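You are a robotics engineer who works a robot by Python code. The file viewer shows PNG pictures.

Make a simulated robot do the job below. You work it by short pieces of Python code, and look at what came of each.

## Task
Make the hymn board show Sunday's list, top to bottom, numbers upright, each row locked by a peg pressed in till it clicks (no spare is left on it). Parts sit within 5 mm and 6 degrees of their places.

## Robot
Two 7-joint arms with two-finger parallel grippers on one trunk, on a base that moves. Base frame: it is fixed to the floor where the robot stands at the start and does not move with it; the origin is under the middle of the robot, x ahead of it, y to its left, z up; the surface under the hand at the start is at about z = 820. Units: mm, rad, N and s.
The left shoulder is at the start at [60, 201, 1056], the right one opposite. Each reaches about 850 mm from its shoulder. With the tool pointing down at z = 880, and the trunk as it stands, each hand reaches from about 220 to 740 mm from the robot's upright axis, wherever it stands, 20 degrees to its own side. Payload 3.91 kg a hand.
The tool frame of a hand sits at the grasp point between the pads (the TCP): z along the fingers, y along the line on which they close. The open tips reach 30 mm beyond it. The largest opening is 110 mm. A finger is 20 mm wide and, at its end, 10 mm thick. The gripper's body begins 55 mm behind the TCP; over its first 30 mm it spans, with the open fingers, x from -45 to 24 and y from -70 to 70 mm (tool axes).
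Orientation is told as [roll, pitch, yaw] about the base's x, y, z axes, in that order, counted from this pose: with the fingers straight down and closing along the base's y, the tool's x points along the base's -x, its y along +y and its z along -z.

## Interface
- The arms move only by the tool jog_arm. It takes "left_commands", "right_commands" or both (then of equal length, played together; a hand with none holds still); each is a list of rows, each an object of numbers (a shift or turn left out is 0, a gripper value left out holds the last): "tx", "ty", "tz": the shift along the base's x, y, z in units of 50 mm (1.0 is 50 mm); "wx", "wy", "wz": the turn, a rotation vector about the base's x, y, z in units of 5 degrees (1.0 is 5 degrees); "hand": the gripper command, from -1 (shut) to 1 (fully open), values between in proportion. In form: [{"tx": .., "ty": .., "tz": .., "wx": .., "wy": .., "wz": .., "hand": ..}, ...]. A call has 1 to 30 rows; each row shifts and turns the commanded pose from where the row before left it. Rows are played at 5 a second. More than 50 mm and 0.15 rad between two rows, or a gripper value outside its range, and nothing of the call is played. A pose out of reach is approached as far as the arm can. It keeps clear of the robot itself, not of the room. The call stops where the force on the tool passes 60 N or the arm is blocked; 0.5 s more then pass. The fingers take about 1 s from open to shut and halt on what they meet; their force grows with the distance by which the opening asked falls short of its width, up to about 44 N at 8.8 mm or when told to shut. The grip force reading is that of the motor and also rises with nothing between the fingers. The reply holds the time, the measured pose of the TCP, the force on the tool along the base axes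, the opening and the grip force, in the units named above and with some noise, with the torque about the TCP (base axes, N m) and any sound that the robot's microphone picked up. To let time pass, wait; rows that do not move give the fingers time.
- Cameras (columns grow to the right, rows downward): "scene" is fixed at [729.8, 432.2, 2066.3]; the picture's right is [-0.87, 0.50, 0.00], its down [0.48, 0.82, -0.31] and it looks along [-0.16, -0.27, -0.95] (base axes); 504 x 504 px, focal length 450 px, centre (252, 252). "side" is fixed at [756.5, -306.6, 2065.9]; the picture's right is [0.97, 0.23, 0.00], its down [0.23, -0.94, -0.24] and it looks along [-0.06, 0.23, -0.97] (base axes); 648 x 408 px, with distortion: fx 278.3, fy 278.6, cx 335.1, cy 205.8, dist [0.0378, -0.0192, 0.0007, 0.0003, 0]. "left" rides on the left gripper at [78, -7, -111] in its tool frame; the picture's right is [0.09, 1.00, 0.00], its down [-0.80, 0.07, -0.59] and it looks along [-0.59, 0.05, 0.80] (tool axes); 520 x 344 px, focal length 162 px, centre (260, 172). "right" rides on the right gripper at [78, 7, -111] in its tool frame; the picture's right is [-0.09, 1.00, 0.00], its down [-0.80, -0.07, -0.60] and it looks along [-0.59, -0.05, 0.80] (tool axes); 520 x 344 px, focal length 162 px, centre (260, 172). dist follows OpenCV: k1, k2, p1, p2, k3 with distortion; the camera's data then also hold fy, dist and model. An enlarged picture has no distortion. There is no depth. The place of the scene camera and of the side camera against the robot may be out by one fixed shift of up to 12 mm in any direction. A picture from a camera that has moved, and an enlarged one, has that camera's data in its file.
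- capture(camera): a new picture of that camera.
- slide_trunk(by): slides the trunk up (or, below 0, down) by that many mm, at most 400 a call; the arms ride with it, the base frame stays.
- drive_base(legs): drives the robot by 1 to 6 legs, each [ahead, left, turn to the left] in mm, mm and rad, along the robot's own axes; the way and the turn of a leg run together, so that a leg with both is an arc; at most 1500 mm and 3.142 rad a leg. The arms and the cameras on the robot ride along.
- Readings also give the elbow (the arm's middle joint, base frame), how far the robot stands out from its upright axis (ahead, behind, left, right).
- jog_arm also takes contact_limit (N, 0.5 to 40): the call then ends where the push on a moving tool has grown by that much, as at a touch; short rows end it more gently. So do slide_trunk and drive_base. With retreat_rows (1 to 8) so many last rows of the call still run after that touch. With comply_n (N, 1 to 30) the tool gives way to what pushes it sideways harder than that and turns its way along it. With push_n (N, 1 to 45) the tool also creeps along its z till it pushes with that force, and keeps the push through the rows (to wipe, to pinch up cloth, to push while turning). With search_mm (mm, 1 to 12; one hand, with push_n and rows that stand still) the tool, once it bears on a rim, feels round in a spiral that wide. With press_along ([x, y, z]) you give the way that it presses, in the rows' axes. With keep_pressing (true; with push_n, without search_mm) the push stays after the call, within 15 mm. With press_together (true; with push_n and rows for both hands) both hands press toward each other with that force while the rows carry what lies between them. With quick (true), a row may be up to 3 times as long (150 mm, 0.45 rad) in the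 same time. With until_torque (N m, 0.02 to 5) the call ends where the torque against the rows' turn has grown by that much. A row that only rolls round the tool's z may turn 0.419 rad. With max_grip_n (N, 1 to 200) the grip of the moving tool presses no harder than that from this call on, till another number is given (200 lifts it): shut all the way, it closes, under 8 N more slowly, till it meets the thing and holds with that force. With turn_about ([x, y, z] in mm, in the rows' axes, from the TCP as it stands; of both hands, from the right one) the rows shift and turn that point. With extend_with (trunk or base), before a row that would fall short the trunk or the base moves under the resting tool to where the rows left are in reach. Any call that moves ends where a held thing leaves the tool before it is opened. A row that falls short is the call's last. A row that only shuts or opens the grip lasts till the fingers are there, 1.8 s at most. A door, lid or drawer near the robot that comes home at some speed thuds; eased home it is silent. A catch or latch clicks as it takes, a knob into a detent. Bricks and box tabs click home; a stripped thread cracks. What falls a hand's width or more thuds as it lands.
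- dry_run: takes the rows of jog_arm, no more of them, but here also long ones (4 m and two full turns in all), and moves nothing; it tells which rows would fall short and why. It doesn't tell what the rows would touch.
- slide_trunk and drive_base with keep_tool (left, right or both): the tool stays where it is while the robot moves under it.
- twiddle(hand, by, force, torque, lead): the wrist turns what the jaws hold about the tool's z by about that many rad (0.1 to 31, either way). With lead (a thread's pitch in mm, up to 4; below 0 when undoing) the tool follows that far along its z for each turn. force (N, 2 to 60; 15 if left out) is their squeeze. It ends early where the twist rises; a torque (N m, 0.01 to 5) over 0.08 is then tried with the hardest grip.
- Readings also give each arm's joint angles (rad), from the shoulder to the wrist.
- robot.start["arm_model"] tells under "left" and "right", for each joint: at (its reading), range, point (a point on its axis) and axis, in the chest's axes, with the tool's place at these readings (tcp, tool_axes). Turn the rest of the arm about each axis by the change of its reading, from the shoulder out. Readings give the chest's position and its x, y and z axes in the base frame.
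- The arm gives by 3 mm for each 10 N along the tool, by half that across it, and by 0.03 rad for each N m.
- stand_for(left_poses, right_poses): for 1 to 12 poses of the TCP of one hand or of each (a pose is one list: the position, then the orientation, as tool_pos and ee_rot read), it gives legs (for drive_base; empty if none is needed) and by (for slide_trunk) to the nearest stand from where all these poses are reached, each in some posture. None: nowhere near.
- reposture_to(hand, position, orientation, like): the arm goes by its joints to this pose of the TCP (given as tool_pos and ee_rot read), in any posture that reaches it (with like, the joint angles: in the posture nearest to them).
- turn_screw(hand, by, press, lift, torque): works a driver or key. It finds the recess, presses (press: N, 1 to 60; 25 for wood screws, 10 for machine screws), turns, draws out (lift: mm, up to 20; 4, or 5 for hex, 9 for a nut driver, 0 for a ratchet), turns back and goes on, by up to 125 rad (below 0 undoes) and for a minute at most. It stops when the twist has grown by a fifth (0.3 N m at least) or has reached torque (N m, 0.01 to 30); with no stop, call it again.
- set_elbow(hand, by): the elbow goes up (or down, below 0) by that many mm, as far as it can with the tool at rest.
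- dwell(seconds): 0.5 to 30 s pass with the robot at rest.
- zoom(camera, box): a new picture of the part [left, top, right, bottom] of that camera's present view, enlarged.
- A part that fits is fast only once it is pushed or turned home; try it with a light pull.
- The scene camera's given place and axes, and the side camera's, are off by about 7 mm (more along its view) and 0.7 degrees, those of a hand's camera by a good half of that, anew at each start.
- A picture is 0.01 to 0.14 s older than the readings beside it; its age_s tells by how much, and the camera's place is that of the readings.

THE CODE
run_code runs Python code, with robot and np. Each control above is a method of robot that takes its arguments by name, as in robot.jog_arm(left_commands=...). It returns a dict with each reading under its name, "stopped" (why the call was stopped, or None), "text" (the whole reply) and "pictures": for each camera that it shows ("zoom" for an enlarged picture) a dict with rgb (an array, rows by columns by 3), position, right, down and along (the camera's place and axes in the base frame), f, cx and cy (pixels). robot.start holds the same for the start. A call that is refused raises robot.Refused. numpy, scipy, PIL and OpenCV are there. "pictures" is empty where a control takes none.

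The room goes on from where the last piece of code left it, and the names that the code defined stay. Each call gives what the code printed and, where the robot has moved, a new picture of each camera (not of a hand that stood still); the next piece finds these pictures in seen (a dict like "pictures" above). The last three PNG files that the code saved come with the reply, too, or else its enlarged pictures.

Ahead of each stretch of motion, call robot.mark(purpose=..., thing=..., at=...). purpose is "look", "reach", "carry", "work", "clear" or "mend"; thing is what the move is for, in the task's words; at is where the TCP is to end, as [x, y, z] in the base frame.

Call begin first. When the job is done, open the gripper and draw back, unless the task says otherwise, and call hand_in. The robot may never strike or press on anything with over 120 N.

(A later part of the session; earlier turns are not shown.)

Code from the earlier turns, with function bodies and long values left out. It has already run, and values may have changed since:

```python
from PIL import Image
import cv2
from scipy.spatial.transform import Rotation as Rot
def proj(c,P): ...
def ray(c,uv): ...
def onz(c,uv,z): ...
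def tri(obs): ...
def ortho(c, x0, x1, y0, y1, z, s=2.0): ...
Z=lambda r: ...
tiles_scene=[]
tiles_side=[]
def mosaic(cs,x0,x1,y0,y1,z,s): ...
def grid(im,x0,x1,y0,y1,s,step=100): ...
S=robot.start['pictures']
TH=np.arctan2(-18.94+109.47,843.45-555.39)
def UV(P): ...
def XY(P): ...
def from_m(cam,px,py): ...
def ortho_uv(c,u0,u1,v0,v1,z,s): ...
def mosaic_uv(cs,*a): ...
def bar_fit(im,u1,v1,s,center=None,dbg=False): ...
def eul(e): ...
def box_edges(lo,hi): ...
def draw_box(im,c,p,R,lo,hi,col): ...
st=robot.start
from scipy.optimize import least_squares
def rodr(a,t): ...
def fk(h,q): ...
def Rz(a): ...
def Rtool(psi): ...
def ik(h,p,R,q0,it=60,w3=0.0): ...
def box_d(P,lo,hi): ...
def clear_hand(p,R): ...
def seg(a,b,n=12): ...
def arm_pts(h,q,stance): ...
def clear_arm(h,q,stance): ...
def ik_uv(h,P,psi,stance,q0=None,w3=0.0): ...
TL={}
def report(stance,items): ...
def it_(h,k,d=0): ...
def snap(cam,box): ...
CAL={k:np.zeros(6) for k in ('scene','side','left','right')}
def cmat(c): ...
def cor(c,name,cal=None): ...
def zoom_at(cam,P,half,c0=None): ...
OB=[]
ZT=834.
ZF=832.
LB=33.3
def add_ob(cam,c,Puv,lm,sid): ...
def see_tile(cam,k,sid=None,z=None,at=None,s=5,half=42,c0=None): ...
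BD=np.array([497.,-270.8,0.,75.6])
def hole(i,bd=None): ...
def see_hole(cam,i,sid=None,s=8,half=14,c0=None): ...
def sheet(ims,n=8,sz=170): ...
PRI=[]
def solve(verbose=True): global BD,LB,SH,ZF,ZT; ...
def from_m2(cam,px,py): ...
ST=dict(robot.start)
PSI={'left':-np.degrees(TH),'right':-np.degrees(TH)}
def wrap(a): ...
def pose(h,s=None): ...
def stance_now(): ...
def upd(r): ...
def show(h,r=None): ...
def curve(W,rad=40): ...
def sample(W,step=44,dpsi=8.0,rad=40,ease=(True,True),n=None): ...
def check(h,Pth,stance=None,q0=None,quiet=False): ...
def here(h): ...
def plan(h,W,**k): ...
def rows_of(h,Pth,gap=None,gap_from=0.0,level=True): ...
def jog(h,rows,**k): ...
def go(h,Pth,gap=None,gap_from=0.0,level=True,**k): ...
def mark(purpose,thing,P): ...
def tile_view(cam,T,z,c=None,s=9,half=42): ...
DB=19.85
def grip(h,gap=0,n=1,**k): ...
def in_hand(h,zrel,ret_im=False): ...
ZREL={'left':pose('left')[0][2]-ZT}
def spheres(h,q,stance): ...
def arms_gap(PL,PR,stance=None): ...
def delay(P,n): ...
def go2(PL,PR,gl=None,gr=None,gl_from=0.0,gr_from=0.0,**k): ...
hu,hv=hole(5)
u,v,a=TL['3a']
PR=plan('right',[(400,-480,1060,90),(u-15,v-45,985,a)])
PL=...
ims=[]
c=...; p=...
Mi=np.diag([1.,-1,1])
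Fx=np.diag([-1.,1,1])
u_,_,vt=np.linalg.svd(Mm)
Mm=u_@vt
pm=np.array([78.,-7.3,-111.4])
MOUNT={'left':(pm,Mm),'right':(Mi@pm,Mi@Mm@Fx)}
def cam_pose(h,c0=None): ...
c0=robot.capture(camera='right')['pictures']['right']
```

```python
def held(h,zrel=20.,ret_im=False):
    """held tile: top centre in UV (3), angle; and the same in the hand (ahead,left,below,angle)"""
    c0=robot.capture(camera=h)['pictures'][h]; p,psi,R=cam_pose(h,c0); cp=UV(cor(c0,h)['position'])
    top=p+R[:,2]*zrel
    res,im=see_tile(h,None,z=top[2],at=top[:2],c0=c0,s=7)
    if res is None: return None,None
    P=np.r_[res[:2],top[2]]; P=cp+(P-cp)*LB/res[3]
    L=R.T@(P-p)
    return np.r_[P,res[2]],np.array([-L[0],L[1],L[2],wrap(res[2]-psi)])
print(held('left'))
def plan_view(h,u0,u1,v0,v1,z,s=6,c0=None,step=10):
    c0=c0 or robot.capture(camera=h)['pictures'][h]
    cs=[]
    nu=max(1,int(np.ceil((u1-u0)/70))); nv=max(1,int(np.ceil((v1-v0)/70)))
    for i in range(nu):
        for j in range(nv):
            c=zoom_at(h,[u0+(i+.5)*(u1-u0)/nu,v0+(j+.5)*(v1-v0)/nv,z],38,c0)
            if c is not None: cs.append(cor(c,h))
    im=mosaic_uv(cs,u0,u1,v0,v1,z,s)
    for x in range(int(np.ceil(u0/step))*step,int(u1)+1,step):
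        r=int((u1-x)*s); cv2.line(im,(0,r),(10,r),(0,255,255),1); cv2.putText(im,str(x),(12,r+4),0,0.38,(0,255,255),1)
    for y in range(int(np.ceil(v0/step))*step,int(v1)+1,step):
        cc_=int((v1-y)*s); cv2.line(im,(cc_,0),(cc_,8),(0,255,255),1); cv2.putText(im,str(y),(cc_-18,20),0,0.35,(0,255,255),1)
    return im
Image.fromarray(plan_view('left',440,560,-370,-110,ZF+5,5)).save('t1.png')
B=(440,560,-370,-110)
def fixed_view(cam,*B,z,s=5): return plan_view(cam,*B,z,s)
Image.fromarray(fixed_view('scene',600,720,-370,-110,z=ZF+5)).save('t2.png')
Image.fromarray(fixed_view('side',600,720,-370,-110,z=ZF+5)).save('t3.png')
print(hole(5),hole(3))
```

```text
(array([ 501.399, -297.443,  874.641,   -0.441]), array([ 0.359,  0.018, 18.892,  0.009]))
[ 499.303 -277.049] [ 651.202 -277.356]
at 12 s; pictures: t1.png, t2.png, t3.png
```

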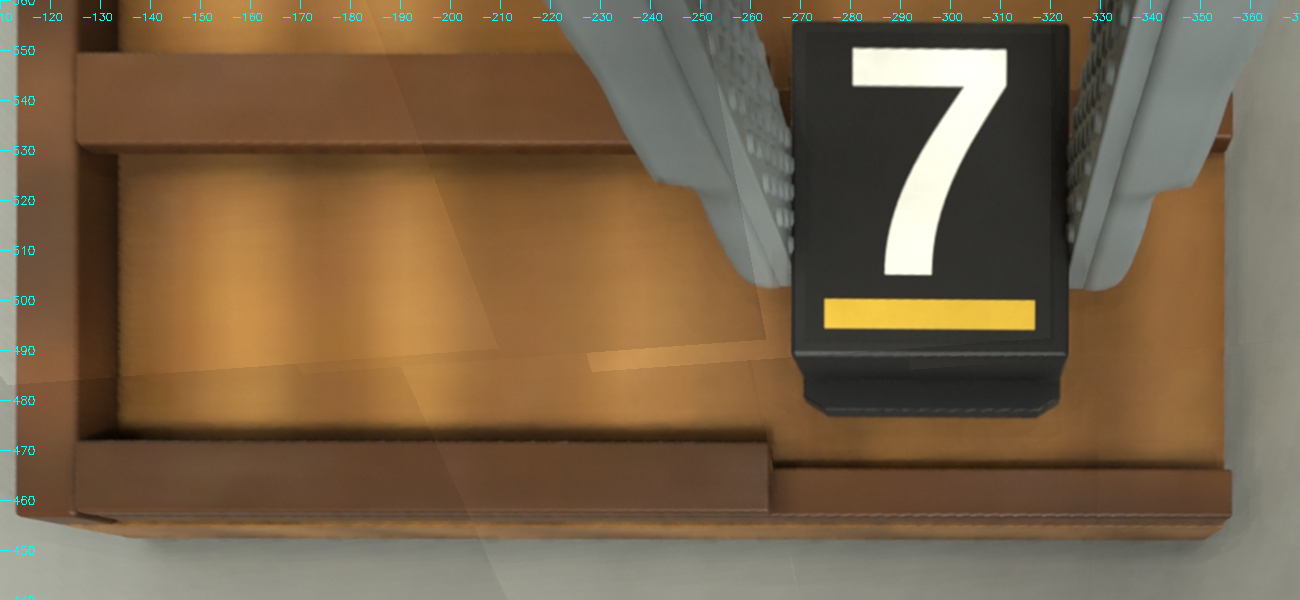

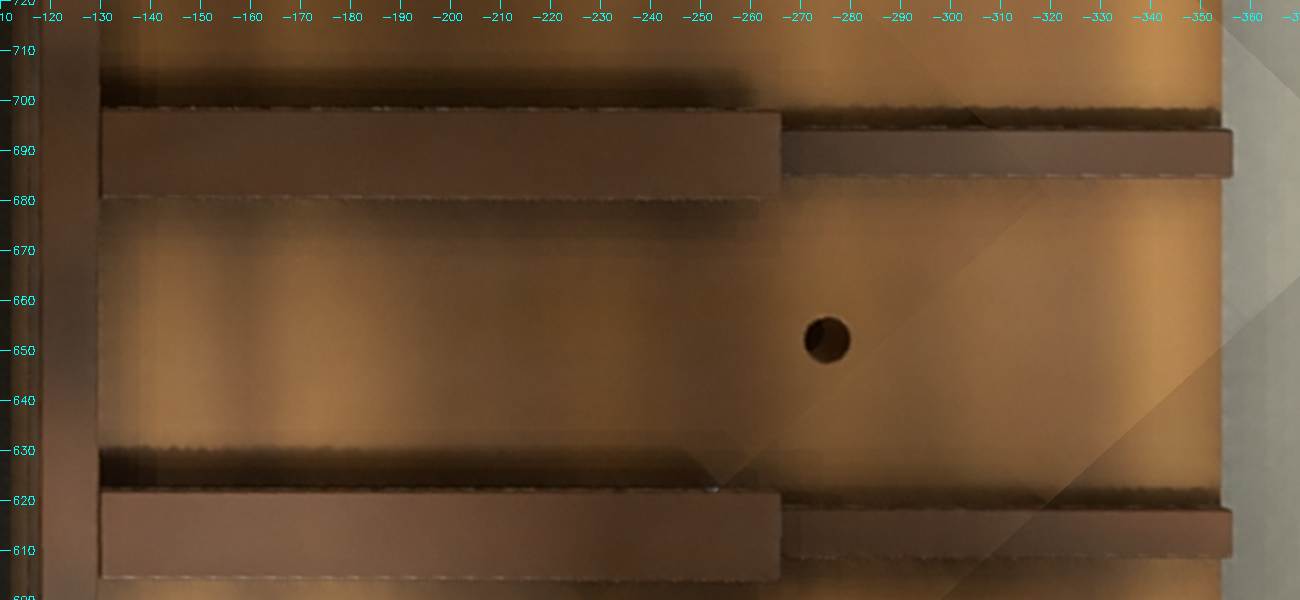

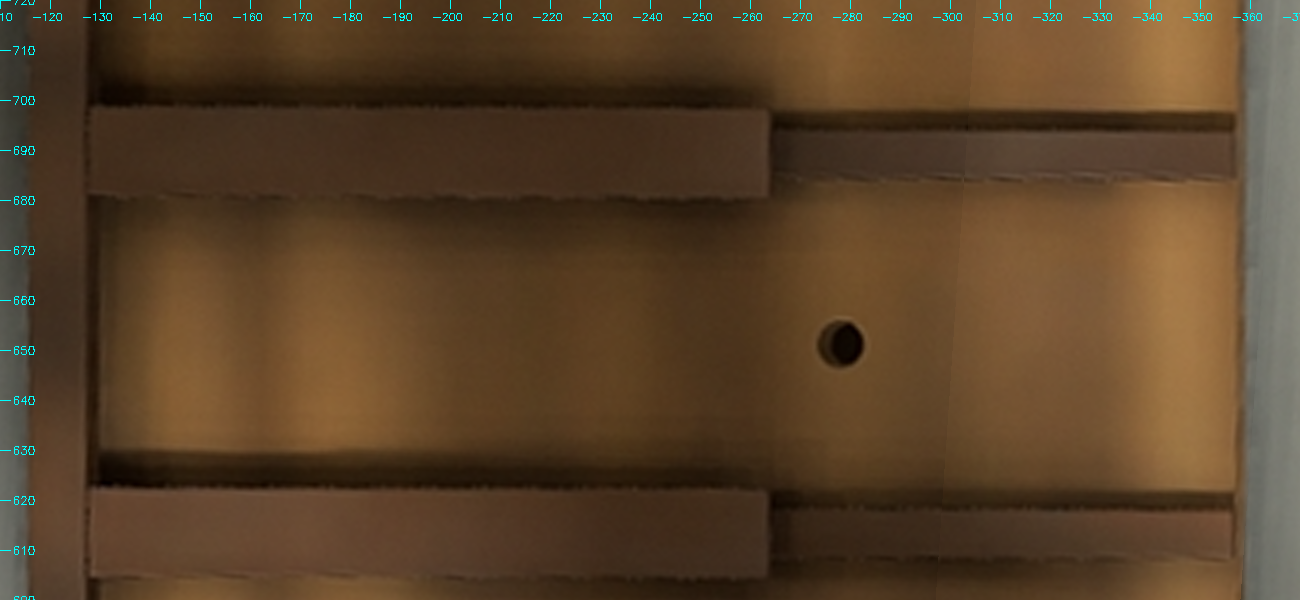

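```python
def here(h): p,psi,_=cam_pose(h); return [*p,psi]
def rows_of(h,Pth,gap=None,gap_from=0.0,level=True):
    d=np.diff(Pth,axis=0); n=len(d); rows=[]
    tilt=np.zeros(3)
    if level:
        _,psi,R=cam_pose(h); tilt=XY(Rot.from_matrix(Rtool(psi)@R.T).as_rotvec()); tilt[2]=0
    for i in range(n):
        t=XY(d[i,:3])/50; r=dict(tx=t[0],ty=t[1],tz=t[2],wz=d[i,3]/5)
        if i==0: r['wx'],r['wy']=np.degrees(tilt[:2])/5
        if gap is not None and i>=gap_from*n: r['hand']=np.clip(gap/55-1,-1,1)
        rows.append({k:float(v) for k,v in r.items()})
    return rows
def steps(h,D):
    """path from relative steps (du,dv,dz,dpsi)"""
    return np.array(here(h))+np.vstack([np.zeros(4),np.cumsum(np.array(D,float),0)])
T,L=held('left'); du=hole(5)[0]-T[0]; da=BD[2]-T[3]
D=[(du,0,-5,da),(0,0,-5,0),(0,0,-5,0),(0,0,-3,0),(0,0,-2,0),(0,0,-1.5,0)]+[(0,0,-0.7,0)]*8
mark('carry','number 7',(hole(5)[0],T[1],870))
r=go('left',steps('left',D),contact_limit=3)
print(held('left'),cam_pose('left')[:2],np.degrees(cam_pose('left')[2][:2,2]),ST['left_wrist_torque'])
c=snap('left',[190,90,330,200])
Image.fromarray(cv2.resize(c['rgb'],None,fx=2,fy=2,interpolation=cv2.INTER_CUBIC)).save('t1.png')
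```

```text
left t=14.2 UV [ 498.  -296.2  871.4] psi 0.1 tilt [-0.2  0.2] F [0.6 0.2 1.1] gap 43.7 grip 43.9 elbow [ 332.  -52. 1187.] q [-0.61  1.36 -0.1   0.76 -0.2   1.22  0.97] trunk 1056 STOP: stopped in row 11 (left hand): the force on the tool changed by as much as was asked; the commanded pose now lies on the row's line, as far along as the tool got
   > left joints allow a turn about the tool's z of: [4.189, -2.269]
   > stopped in row 11 (left hand): the force on the tool changed by as much as was asked; the commanded pose now lies on the row's line, as far along as the tool got
(array([ 499.414, -296.893,  853.695,    0.043]), array([ 0.384,  0.004, 18.714, -0.021])) (array([ 499.101, -296.912,  872.411]), np.float64(0.06450729247209475)) [-0.217  0.044] [-0.02, -0.06, 0.02]
at 14 s; pictures: scene, left, side, t1.png
```

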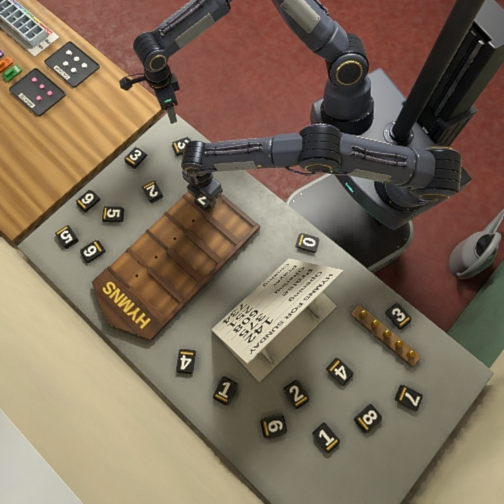

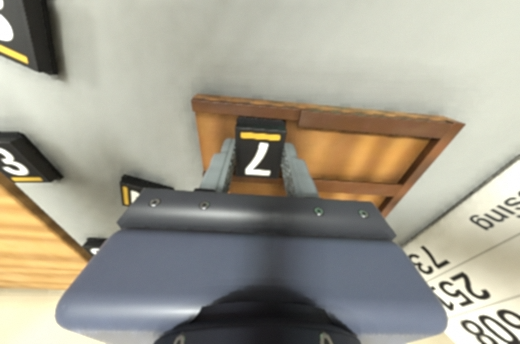

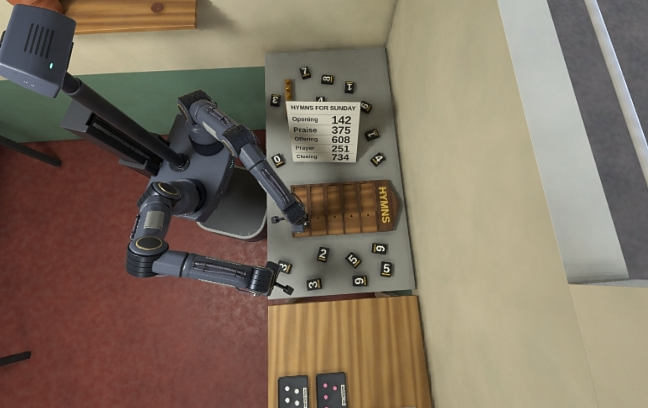

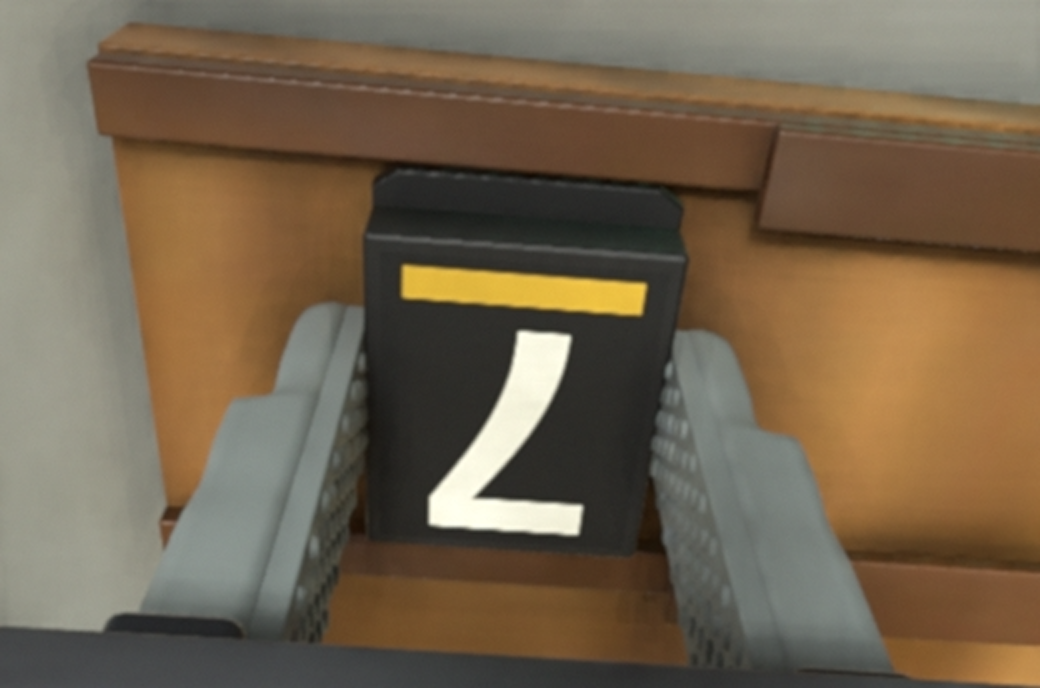

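```python
T,L=held('left')
c=zoom_at('right',[T[0],T[1],845],40); a1=cv2.resize(c['rgb'],None,fx=2,fy=2,interpolation=cv2.INTER_CUBIC); a1=(255*(a1/255.)**0.6).astype(np.uint8)
Image.fromarray(a1).save('t1.png'); cR=cor(c,'right')
ims=[plan_view(cam,455,545,-345,-255,ZF+5,7) for cam in ('scene','side')]
Image.fromarray((255*(np.hstack(ims)/255.)**0.6).astype(np.uint8)).save('t2.png')
Image.fromarray(np.hstack([tile_view('right',TL['3a'],ZT),tile_view('left',TL['3b'],ZT)])).save('t3.png')
print(ZT,ZF)
```

```text
cam in tile axes -84.0 51.5 258.9
cam in tile axes 99.4 -270.6 149.3
835.5465208813166 835.9679685958121
at 14 s; pictures: t1.png, t2.png, t3.png
```

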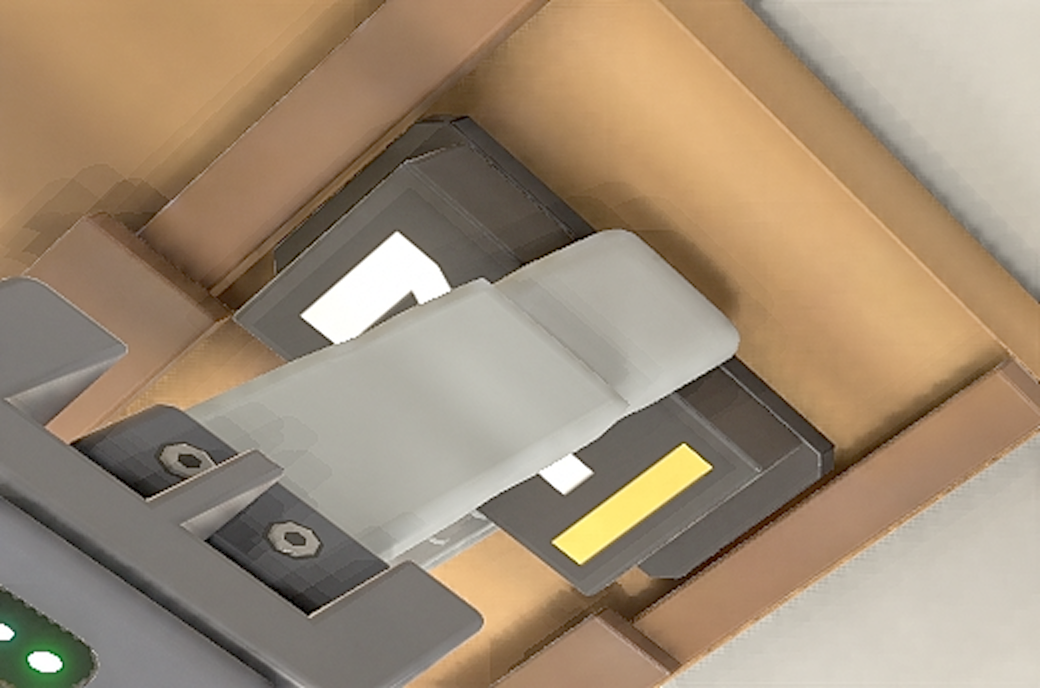

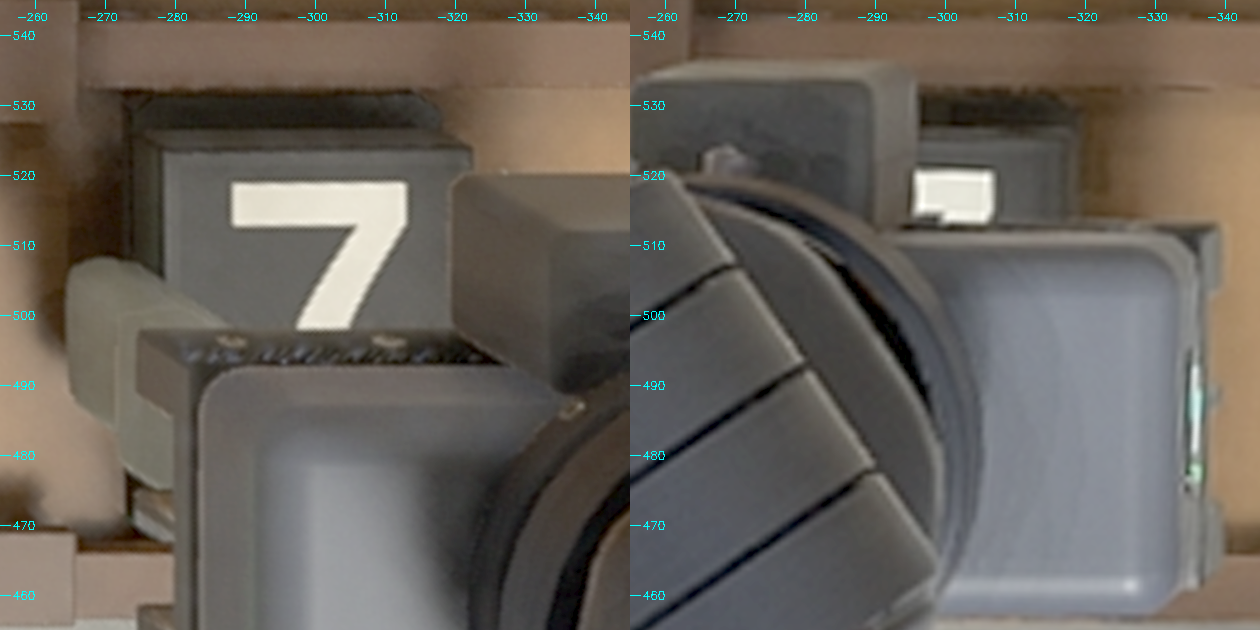

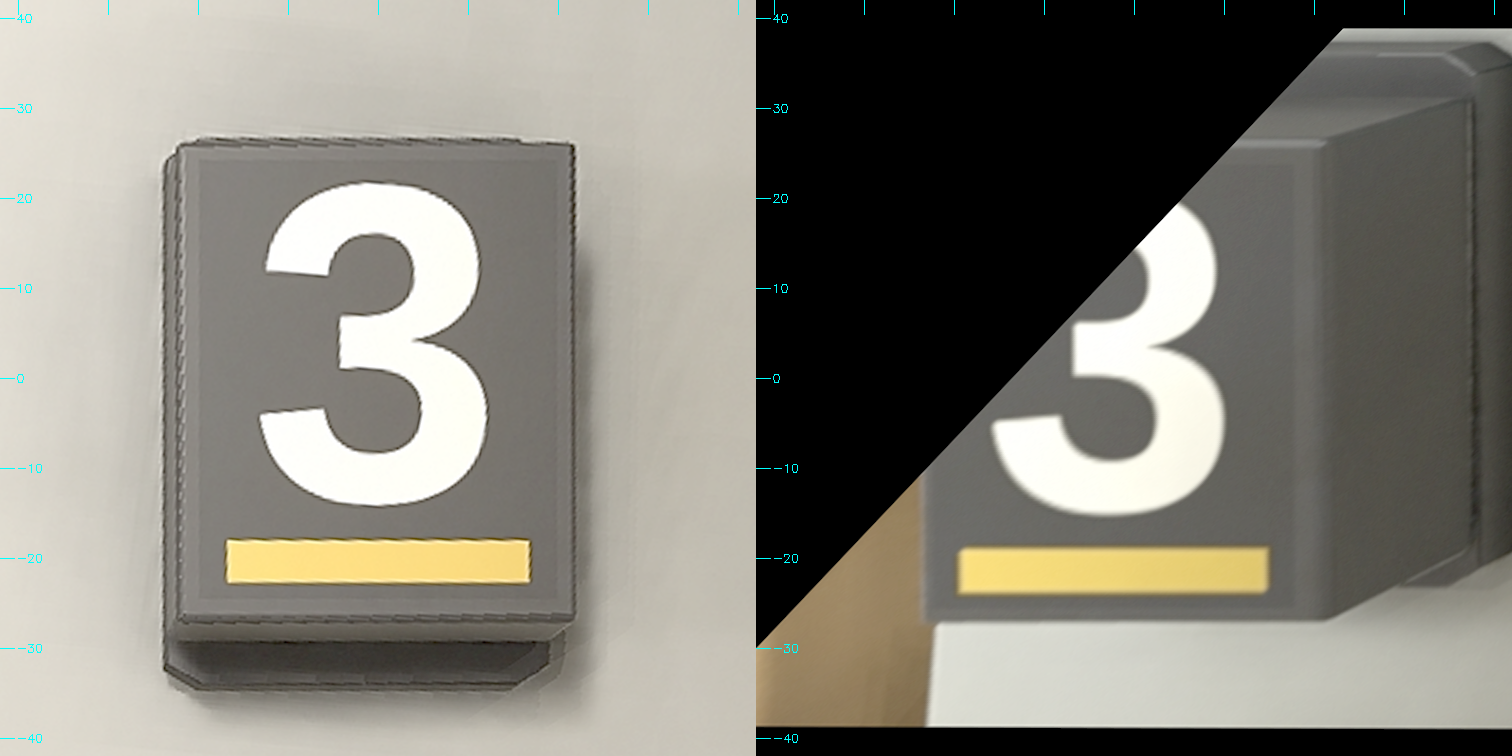

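```python
print(UV(cR['position']),UV(cor(robot.capture(camera='left')['pictures']['left'],'left')['position']))
g=lambda im:(255*(im/255.)**0.55).astype(np.uint8)
ims=[plan_view(cam,455,545,-340,-255,841.5,9,step=5) for cam in ('right','left')]
Image.fromarray(g(np.hstack(ims))).save('t2.png')
```

```text
[ 470.354 -564.035 1094.416] [ 420.693 -303.03   984.893]
at 14 s; pictures: t2.png
```

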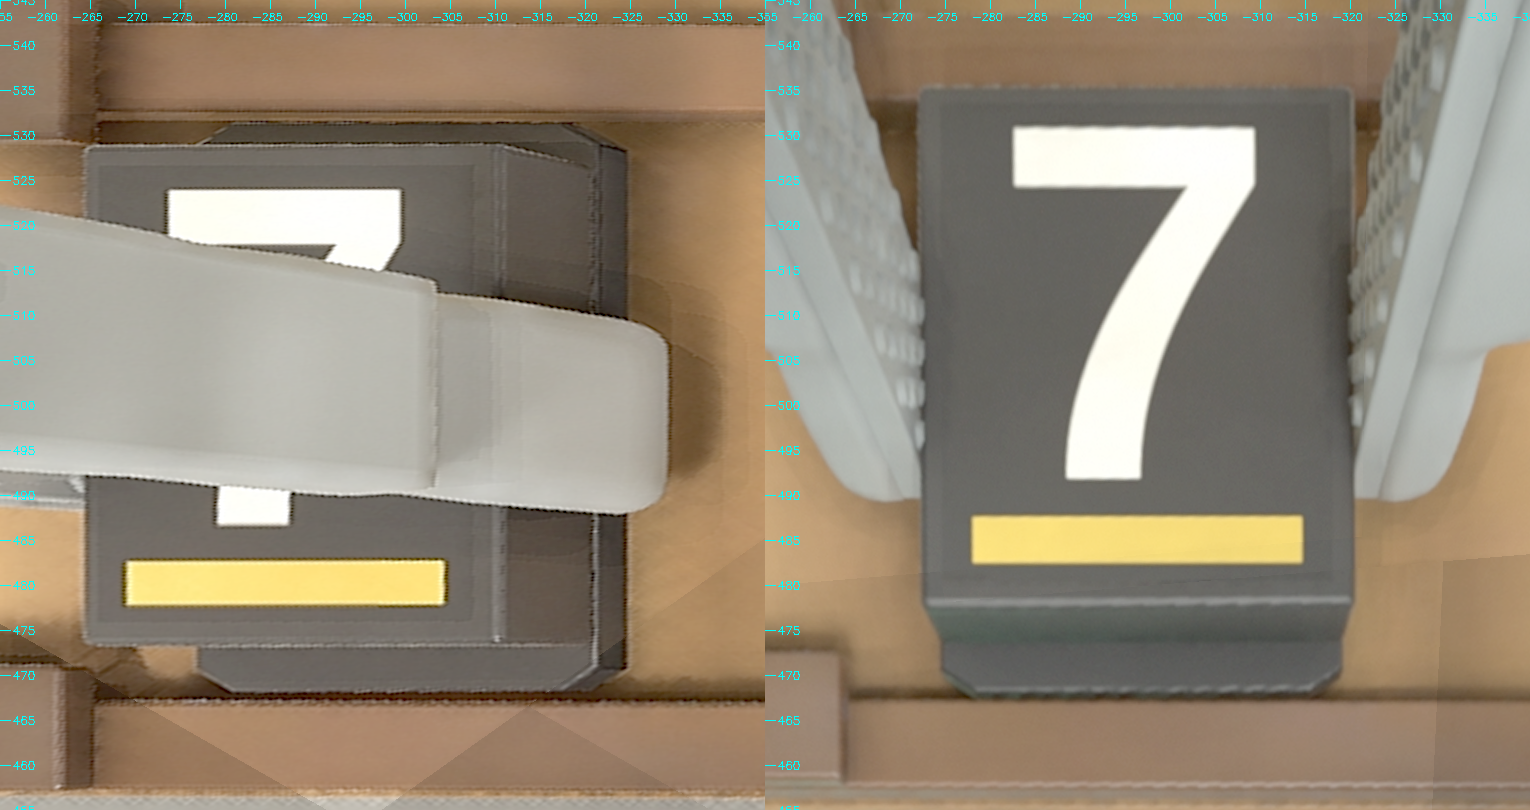

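```python
mark('work','number 7',(hole(5)[0],-170,870.5))
r=go('left',steps('left',[(0,0,-1.0,0),(0,0,-0.8,0),(0,0,0,0),(0,0,0,0),(0,0,0,0)]),level=False)
print(cam_pose('left')[:2]); print(r['text'])
```

```text
left t=15.3 UV [ 497.8 -296.2  871.3] psi -0.0 tilt [-0.1  0. ] F [ 0.1 -0.3  3.1] gap 43.7 grip 44.0 elbow [ 332.  -52. 1187.] q [-0.61  1.36 -0.1   0.77 -0.2   1.21  0.97] trunk 1056 
   > left joints allow a turn about the tool's z of: [4.189, -2.269]
(array([ 497.107, -297.097,  871.609]), np.float64(0.26740046717396504))
t: 15.3
left_tool_pos: [563.7, -133.3, 871.3]
left_ee_rot: [0.0, 0.001, 0.304]
left_wrist_force: [0.2, -0.2, 3.1]
left_mean force: [0.49, 0.16, 3.46]
left_wrist_torque: [-0.01, -0.09, 0.03]
left_finger_gap: 43.7
left_finger_force: 44.0
left_joint angles: [-0.607, 1.361, -0.103, 0.766, -0.202, 1.213, 0.972]
left_elbow: [332.0, 50.0, 1187.4]
right_tool_pos: [540.7, -380.5, 985.5]
right_ee_rot: [-0.002, -0.005, 3.026]
right_wrist_force: [-0.5, 0.0, 0.2]
right_mean force: [-0.39, -0.23, 0.09]
right_wrist_torque: [0.0, -0.01, -0.01]
right_finger_gap: 68.2
right_finger_force: 0.0
right_joint angles: [0.487, 0.641, 0.412, 1.244, -0.613, 1.297, -3.012]
right_elbow: [238.5, -384.5, 1277.6]
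left joints allow a turn about the tool's z of: [4.189, -2.269]
trunk travel left (down, up): [-500.0, 90.0]
robot x, y, heading: [1.5, -0.3, -0.001]
stands out: [644.0, 287.0, 296.0, 455.0]
chest position: [1.7, -1.3, 1056.2]
chest axes: [[1.0, 0.0, -0.0024], [0.0, 1.0, 0.0014], [0.0024, -0.0014, 1.0]]
at 15 s; pictures: scene, side
```

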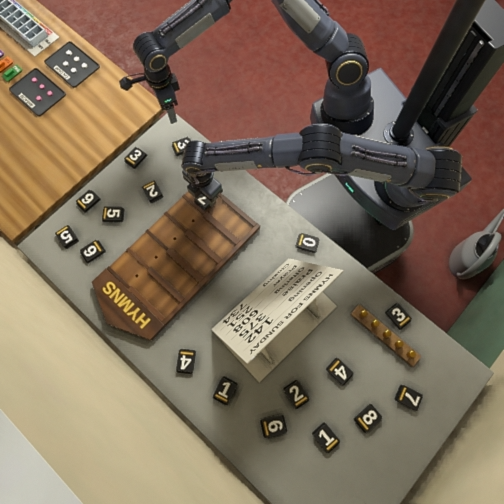

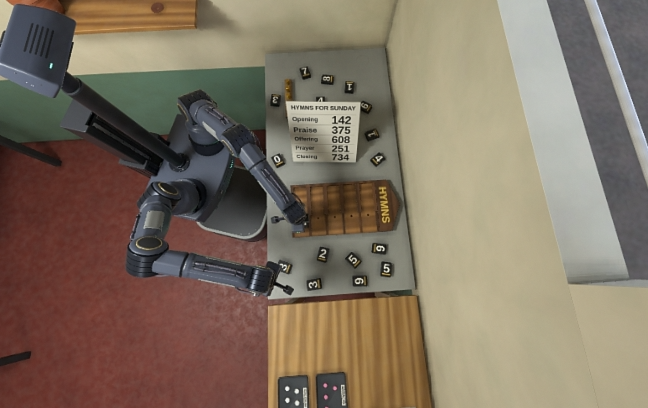

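```python
D=[(0,4,0.5,0)]+[(0,5,0,0)]*5
r=go('left',steps('left',D),level=False,contact_limit=6)
if not r['stopped']:
    v0=pose('left')[0][1]; L_=-171-v0
    r=go('left',steps('left',[(-np.radians(-BD[2])*0+np.radians(-BD[2])*-1*0,L_*w,0,0) for w in (0.1,0.17,0.2,0.2,0.17,0.11,0.05)]),level=False)
print(ST['left_wrist_torque'],held('left'))
```

```text
left t=16.9 UV [ 499.3 -267.7  871.6] psi -0.0 tilt [-0.1  0.1] F [-1.5 -0.6  3.2] gap 43.7 grip 44.0 elbow [ 334.  -35. 1214.] q [-0.59  1.27 -0.11  0.93 -0.21  1.13  0.96] trunk 1056 
   > left joints allow a turn about the tool's z of: [4.189, -2.269]
left t=18.7 UV [ 497.8 -170.6  870.9] psi -0.0 tilt [-0.1  0.1] F [ 0.7 -1.6  2.6] gap 43.7 grip 43.8 elbow [ 339.   28. 1262.] q [-0.51  1.04 -0.14  1.33 -0.24  0.93  0.89] trunk 1056 
   > left joints allow a turn about the tool's z of: [4.363, -2.793]
[-0.08, -0.09, -0.06] (array([ 499.367, -171.373,  852.392,    0.048]), array([ 0.317, -0.006, 18.631,  0.038]))
at 19 s; pictures: scene, left, side, 261_zoom.png
```

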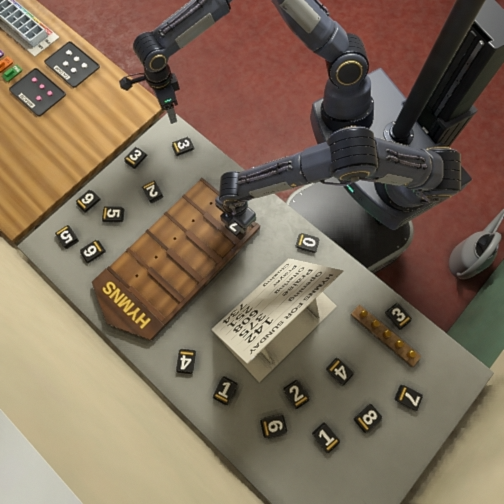

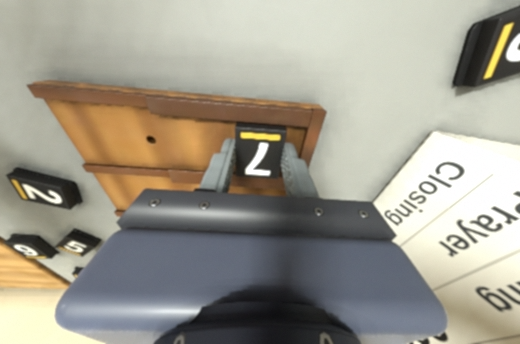

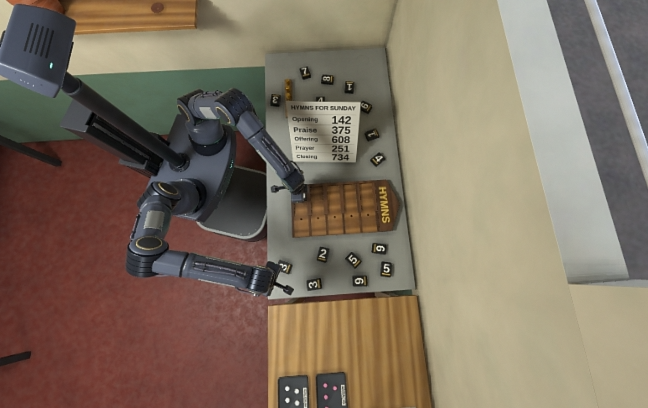

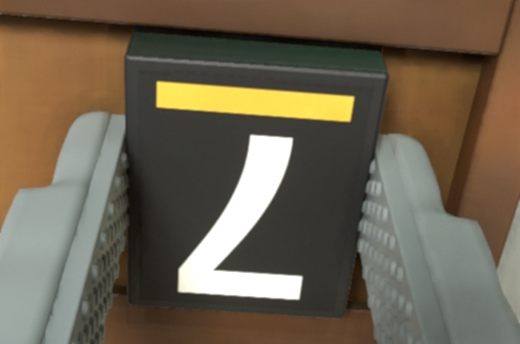

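```python
import inspect
c0=robot.capture(camera='left')['pictures']['left']
print(see_hole('left',5,sid='L4',c0=c0)[0], see_tile('left','2R',sid='L4',c0=c0)[0])
SHS=[.55,.55,.55,.002,.002,.002]
def solve(verbose=True):
    global ZT,ZF,LB,BD,SH
    keys=list(TL); cams=list(CAL); sids=sorted({o['sid'] for o in OB if o['cam'] in('left','right')})
    def unpack(x):
        cal={c:x[6*i:6*i+6] for i,c in enumerate(cams)}; n=24
        tl={k:x[n+3*i:n+3*i+3] for i,k in enumerate(keys)}; n+=3*len(keys)
        bd=x[n:n+4]; zt,zf,lb=x[n+4:n+7]; n+=7
        sh={s_:x[n+6*i:n+6*i+6] for i,s_ in enumerate(sids)}
        return cal,tl,bd,zt,zf,lb,sh
    x0=np.r_[np.concatenate([CAL[c] for c in cams]),np.concatenate([TL[k] for k in keys]),BD,ZT,ZF,LB,np.zeros(6*len(sids))]
    pos=np.array([o['pos'] for o in OB]);M=np.array([o['M'] for o in OB]);rr=np.array([o['r'] for o in OB])
    sig=np.array([0.0002 if o['cam'] in('scene',) else 0.0003 if o['cam']=='side' else 0.0008 for o in OB])
    ci=np.array([cams.index(o['cam']) for o in OB]); si=np.array([sids.index(o['sid']) if o['sid'] in sids else len(sids) for o in OB])
    isb=np.array([o['lm'][0]=='bar' for o in OB]); ki=np.array([keys.index(o['lm'][1]) if o['lm'][0]=='bar' else 0 for o in OB]); sg=np.array([o['lm'][2] if o['lm'][0]=='bar' else 0 for o in OB]); hi=np.array([o['lm'][1] if o['lm'][0]=='hole' else 0 for o in OB])
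    def res(x,raw=False):
        cal,tl,bd,zt,zf,lb,sh=unpack(x)
        T=np.array([tl[k] for k in keys])[ki]; a=np.radians(T[:,2]); d=np.c_[np.cos(a),np.sin(a)]; l=np.c_[-d[:,1],d[:,0]]
        Pb=np.c_[T[:,:2]-DB*d+l*(sg*lb/2)[:,None],np.full(len(a),zt)]
        ab=np.radians(bd[2]); Ph=np.c_[bd[:2]+((5-hi)*bd[3])[:,None]*np.array([np.cos(ab),np.sin(ab)]),np.full(len(a),zf)]
        P=XY(np.where(isb[:,None],Pb,Ph))
        Sx=np.array([sh[s_] for s_ in sids]+[np.zeros(6)])[si]
        C=np.array([cal[c] for c in cams])[ci]+Sx
        C[:,:3]+=np.cross(Sx[:,3:],[0,3,-135.])
        L=np.einsum('nij,ni->nj',M,P-pos)-C[:,:3]
        L=Rot.from_rotvec(C[:,3:]).inv().apply(L)
        e=(L[:,:2]/L[:,2:]-rr)/(1+(rr**2).sum(1))[:,None]
        if raw: return e*np.linalg.norm(L,axis=1)[:,None]
        out=[(e/sig[:,None]).ravel()]
        for c in cams:
            s_=[7,7,10,.012,.012,.012] if c in('scene','side') else [2.5,2.5,3,.006,.006,.006]
            out.append(cal[c]/s_)
        for s_ in sids: out.append(sh[s_]/SHS)
        for f in PRI: out.append(np.atleast_1d(f(cal,tl,bd,zt,zf,lb)))
        return np.concatenate(out)
    sol=least_squares(res,x0,loss='soft_l1',f_scale=2.5,x_scale='jac')
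    cal,tl,BD,ZT,ZF,LB,SH=unpack(sol.x)
    CAL.update({k:v.copy() for k,v in cal.items()}); TL.update({k:v.copy() for k,v in tl.items()})
    sd=np.sqrt(np.diag(np.linalg.pinv(sol.jac.T@sol.jac))); cs,ts,bs,zs,fs,ls,_=unpack(sd)
    e=res(sol.x,True)
    if verbose:
        for c in cams: print(c,CAL[c][:3].round(1),np.degrees(CAL[c][3:]).round(2),'sd',cs[c][:3].round(1),'rms mm %.2f'%np.sqrt((e[ci==cams.index(c)]**2).mean()))
        print('board',BD.round(2),bs.round(2),'ZT %.1f+-%.1f ZF %.1f LB %.2f'%(ZT,zs,ZF,LB))
    return ts
ts=solve()
mark('clear','number 7',(499,-171,925))
r=grip('left',50)
p=here('left'); u,v,a=TL['4b']
PL=plan('left',[(p[0],p[1],930,0),(365,-40,945,15),(345,160,950,45),(440,325,950,80),(u,v,945,a),(u,v,920,a)],rad=[25,80,80,80,25])
u,v,a=TL['3a']
PR=delay(plan('right',[(u,v,940,a),(u,v,915,a)],step=25),4)
check('left',PL);check('right',PR);arms_gap(PL,PR)
```

```text
[ 499.373 -277.739    9.351    0.046] [ 588.019 -441.165   71.771   33.817    4.743]
scene [ 1.  -1.7 -3.7] [ 0.02 -0.24  0.42] sd [1.8 2.1 2.3] rms mm 0.03
side [ -2.1  -2.2 -10.5] [-0.35  0.36 -0.12] sd [2.1 1.7 2.4] rms mm 0.22
left [ 1.5  0.  -0.9] [-0.3  -0.05  0.27] sd [0.6 1.3 1.6] rms mm 0.07
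right [ 1.8 -1.1  1.3] [-0.22  0.14  0.43] sd [0.9 1.4 1.7] rms mm 0.05
board [ 499.32 -277.07   -0.12   75.91] [0.44 0.45 0.1  0.12] ZT 835.7+-2.0 ZF 836.2 LB 33.49
left t=19.7 UV [ 499.9 -170.7  870.7] psi -0.0 tilt [-0.1  0.2] F [ 0.8 -0.4 -0.3] gap 49.8 grip 0.1 elbow [ 337.   23. 1264.] q [-0.51  1.05 -0.14  1.33 -0.24  0.93  0.89] trunk 1056 
   > left joints allow a turn about the tool's z of: [4.363, -2.793]
  check left rows 21 ikerr 0.0 arm 81 (row 12) hand 53 (row 12) wall 293 q_end [ 0.12  0.76 -0.7   1.25  0.2   1.06  1.13]
  check right rows 10 ikerr 0.2 arm 489 (row 10) hand 426 (row 10) wall 470 q_end [ 0.49  0.75  0.46  1.38 -0.74  1.14 -2.83]
  arms gap 207 (row 2), end 293
at 20 s; pictures: scene, left, side, 264_zoom.png, 265_zoom.png
```

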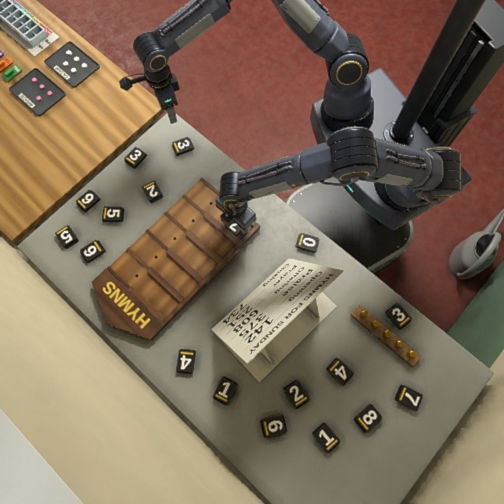

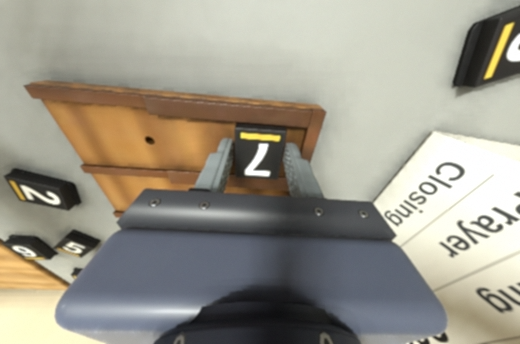

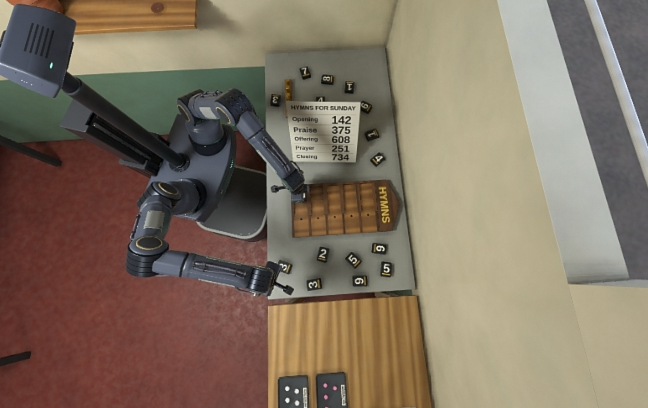

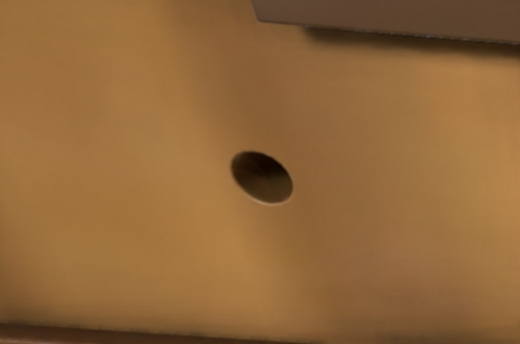

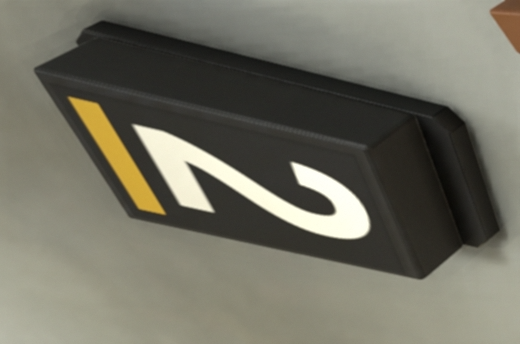

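```python
mark('reach','numbers 4 and 3',(*TL['3a'][:2],855))
r=go2(PL,PR,gl=68,gl_from=0.2)
c0=robot.capture(camera='left')['pictures']['left']; ims=[]
for k in ('4b','2L','1b','8','7a'):
    res,im=see_tile('left',k,sid='L5' if k in('4b',) else None,c0=c0); print(k,res,TL[k]); ims.append(im)
c0=robot.capture(camera='right')['pictures']['right']
for k in ('3a','3b','0'):
    res,im=see_tile('right',k,sid='R2' if k=='3a' else None,c0=c0); print(k,res,TL[k]); ims.append(im)
for i in (5,4):
    res,im=see_hole('right',i,sid='R2',c0=c0); print(i,res,hole(i)); ims.append(im)
sheet(ims,5,200).save('s.png')
```

```text
left t=25.0 UV [621.2 313.6 920.7] psi 88.1 tilt [-0.   0.3] F [0.1 0.3 0.3] gap 67.7 grip 0.0 elbow [ 366.  213. 1281.] q [ 0.13  0.74 -0.68  1.26  0.17  1.05  1.16] trunk 1056 
right t=25.0 UV [ 414.1 -483.4  915.3] psi 155.9 tilt [-0.3  0.1] F [-0.1 -0.8  0.2] gap 68.2 grip 0.1 elbow [ 136. -441. 1263.] q [ 0.45  0.73  0.38  1.38 -0.67  1.12 -2.88] trunk 1056 
   > left joints allow a turn about the tool's z of: [4.712, -2.269]
   > right joints allow a turn about the tool's z of: [6.283, -0.175]
4b [620.147 314.214  88.021  33.66    4.8  ] [620.046 314.878  87.972]
2L [ 742.307  266.692 -105.563   33.658    4.877] [ 742.441  267.419 -105.652]
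1b [771.957 391.948 -98.469  33.534   4.79 ] [772.186 392.746 -98.541]
8 None [663.184 442.887 171.084]
7a None [550.66  491.014 104.427]
3a [ 414.227 -484.737  155.689   33.382    4.617] [ 415.027 -482.388  155.666]
3b None [ 542.123 -564.304 -175.262]
0 [398.745   9.449 114.274  33.003   4.7  ] [398.783  16.649 114.92 ]
5 [ 498.013 -281.183    9.276    0.078] [ 499.322 -277.068]
4 [ 573.188 -281.707    9.106    0.091] [ 575.237 -277.231]
at 25 s; pictures: scene, right, left, side, s.png
```

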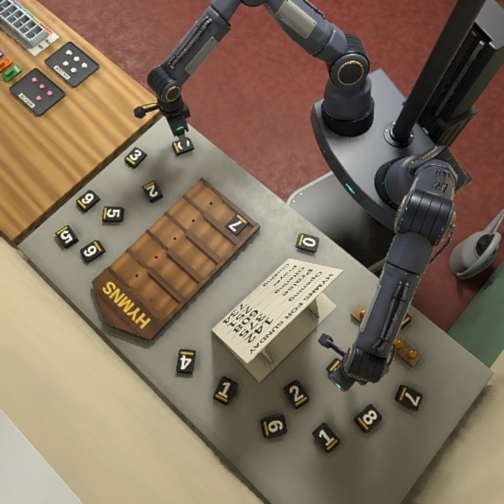

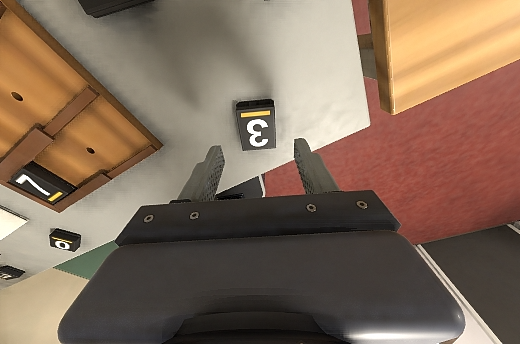

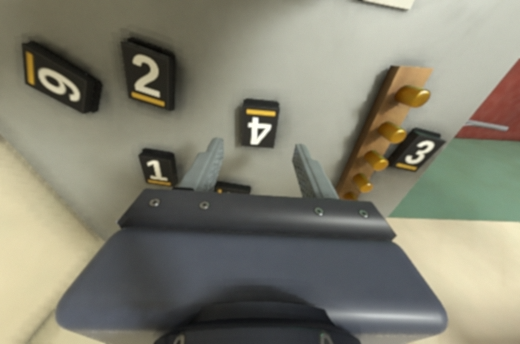

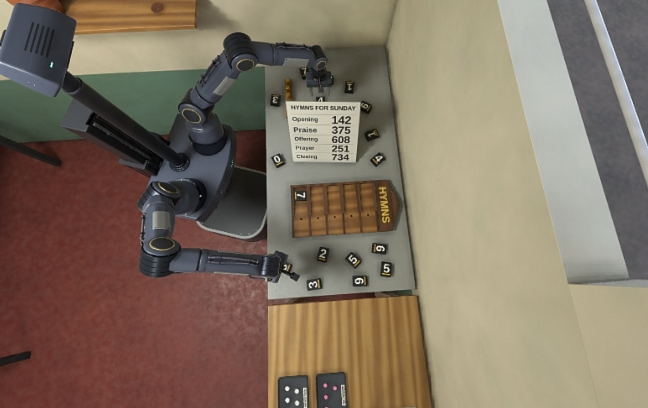

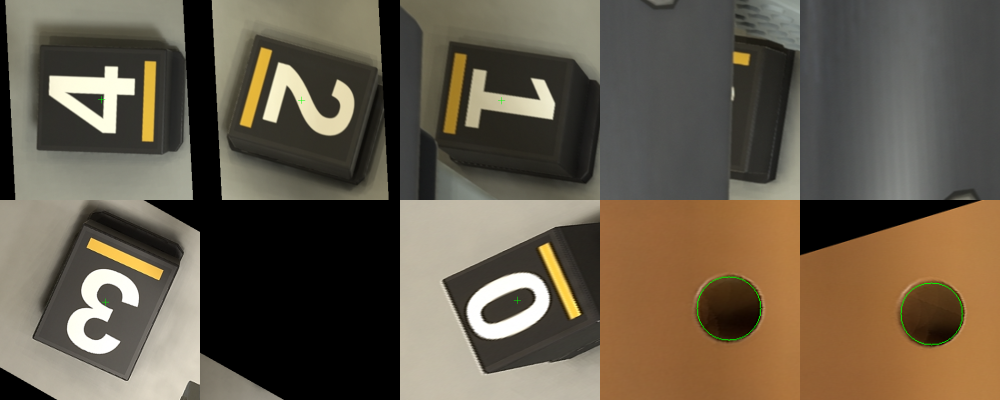

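```python
c0=robot.capture(camera='left')['pictures']['left']
for k in ('2L','1b','9l','3L'): print(k,see_tile('left',k,sid='L5',c0=c0)[0])
ts=solve(); print(SH['R2'],SH['R1'],TL['3a'],TL['4b'])
old=[cor(c,'scene') for c in tiles_scene]; olds=[cor(c,'side') for c in tiles_side]
B=(435,490,245,445)
ims=[grid(mosaic_uv(old,*B,862,6),*B,6,10),grid(mosaic_uv(olds,*B,862,6),*B,6,10),plan_view('left',*B,862,6)]
Image.fromarray(np.vstack(ims)).save('t1.png'); print(UV(cor(c0,'left')['position']),UV(old[0]['position']),UV(olds[0]['position']))
```

```text
2L [ 742.309  266.697 -105.562   33.649    4.868]
1b [771.954 391.928 -98.47   33.567   4.826]
9l [841.772 274.059 145.219  33.712   4.718]
3L [ 395.408  342.031 -100.649   33.707    4.829]
scene [ 0.7 -1.7 -3.6] [ 0.03 -0.24  0.44] sd [1.7 2.1 2.1] rms mm 0.04
side [ -2.2  -1.8 -10.8] [-0.36  0.36 -0.1 ] sd [2.1 1.7 2.3] rms mm 0.23
left [ 1.4  0.  -0.7] [-0.29 -0.08  0.3 ] sd [0.4 1.2 1.6] rms mm 0.06
right [ 1.4 -0.9  1.2] [-0.2   0.09  0.42] sd [0.8 1.3 1.6] rms mm 0.07
board [ 499.22 -277.51   -0.14   75.93] [0.39 0.41 0.08 0.1 ] ZT 835.4+-2.0 ZF 835.9 LB 33.53
[-1.124  0.279 -0.322  0.    -0.002 -0.001] [ 0.934 -0.449  0.086 -0.     0.001  0.001] [ 414.804 -482.871  155.665] [620.249 314.519  87.946]
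[ 624.158  234.722 1032.74 ] [ 824.955  193.711 2070.295] [ 627.56  -519.94  2076.794]
at 25 s; pictures: t1.png
```

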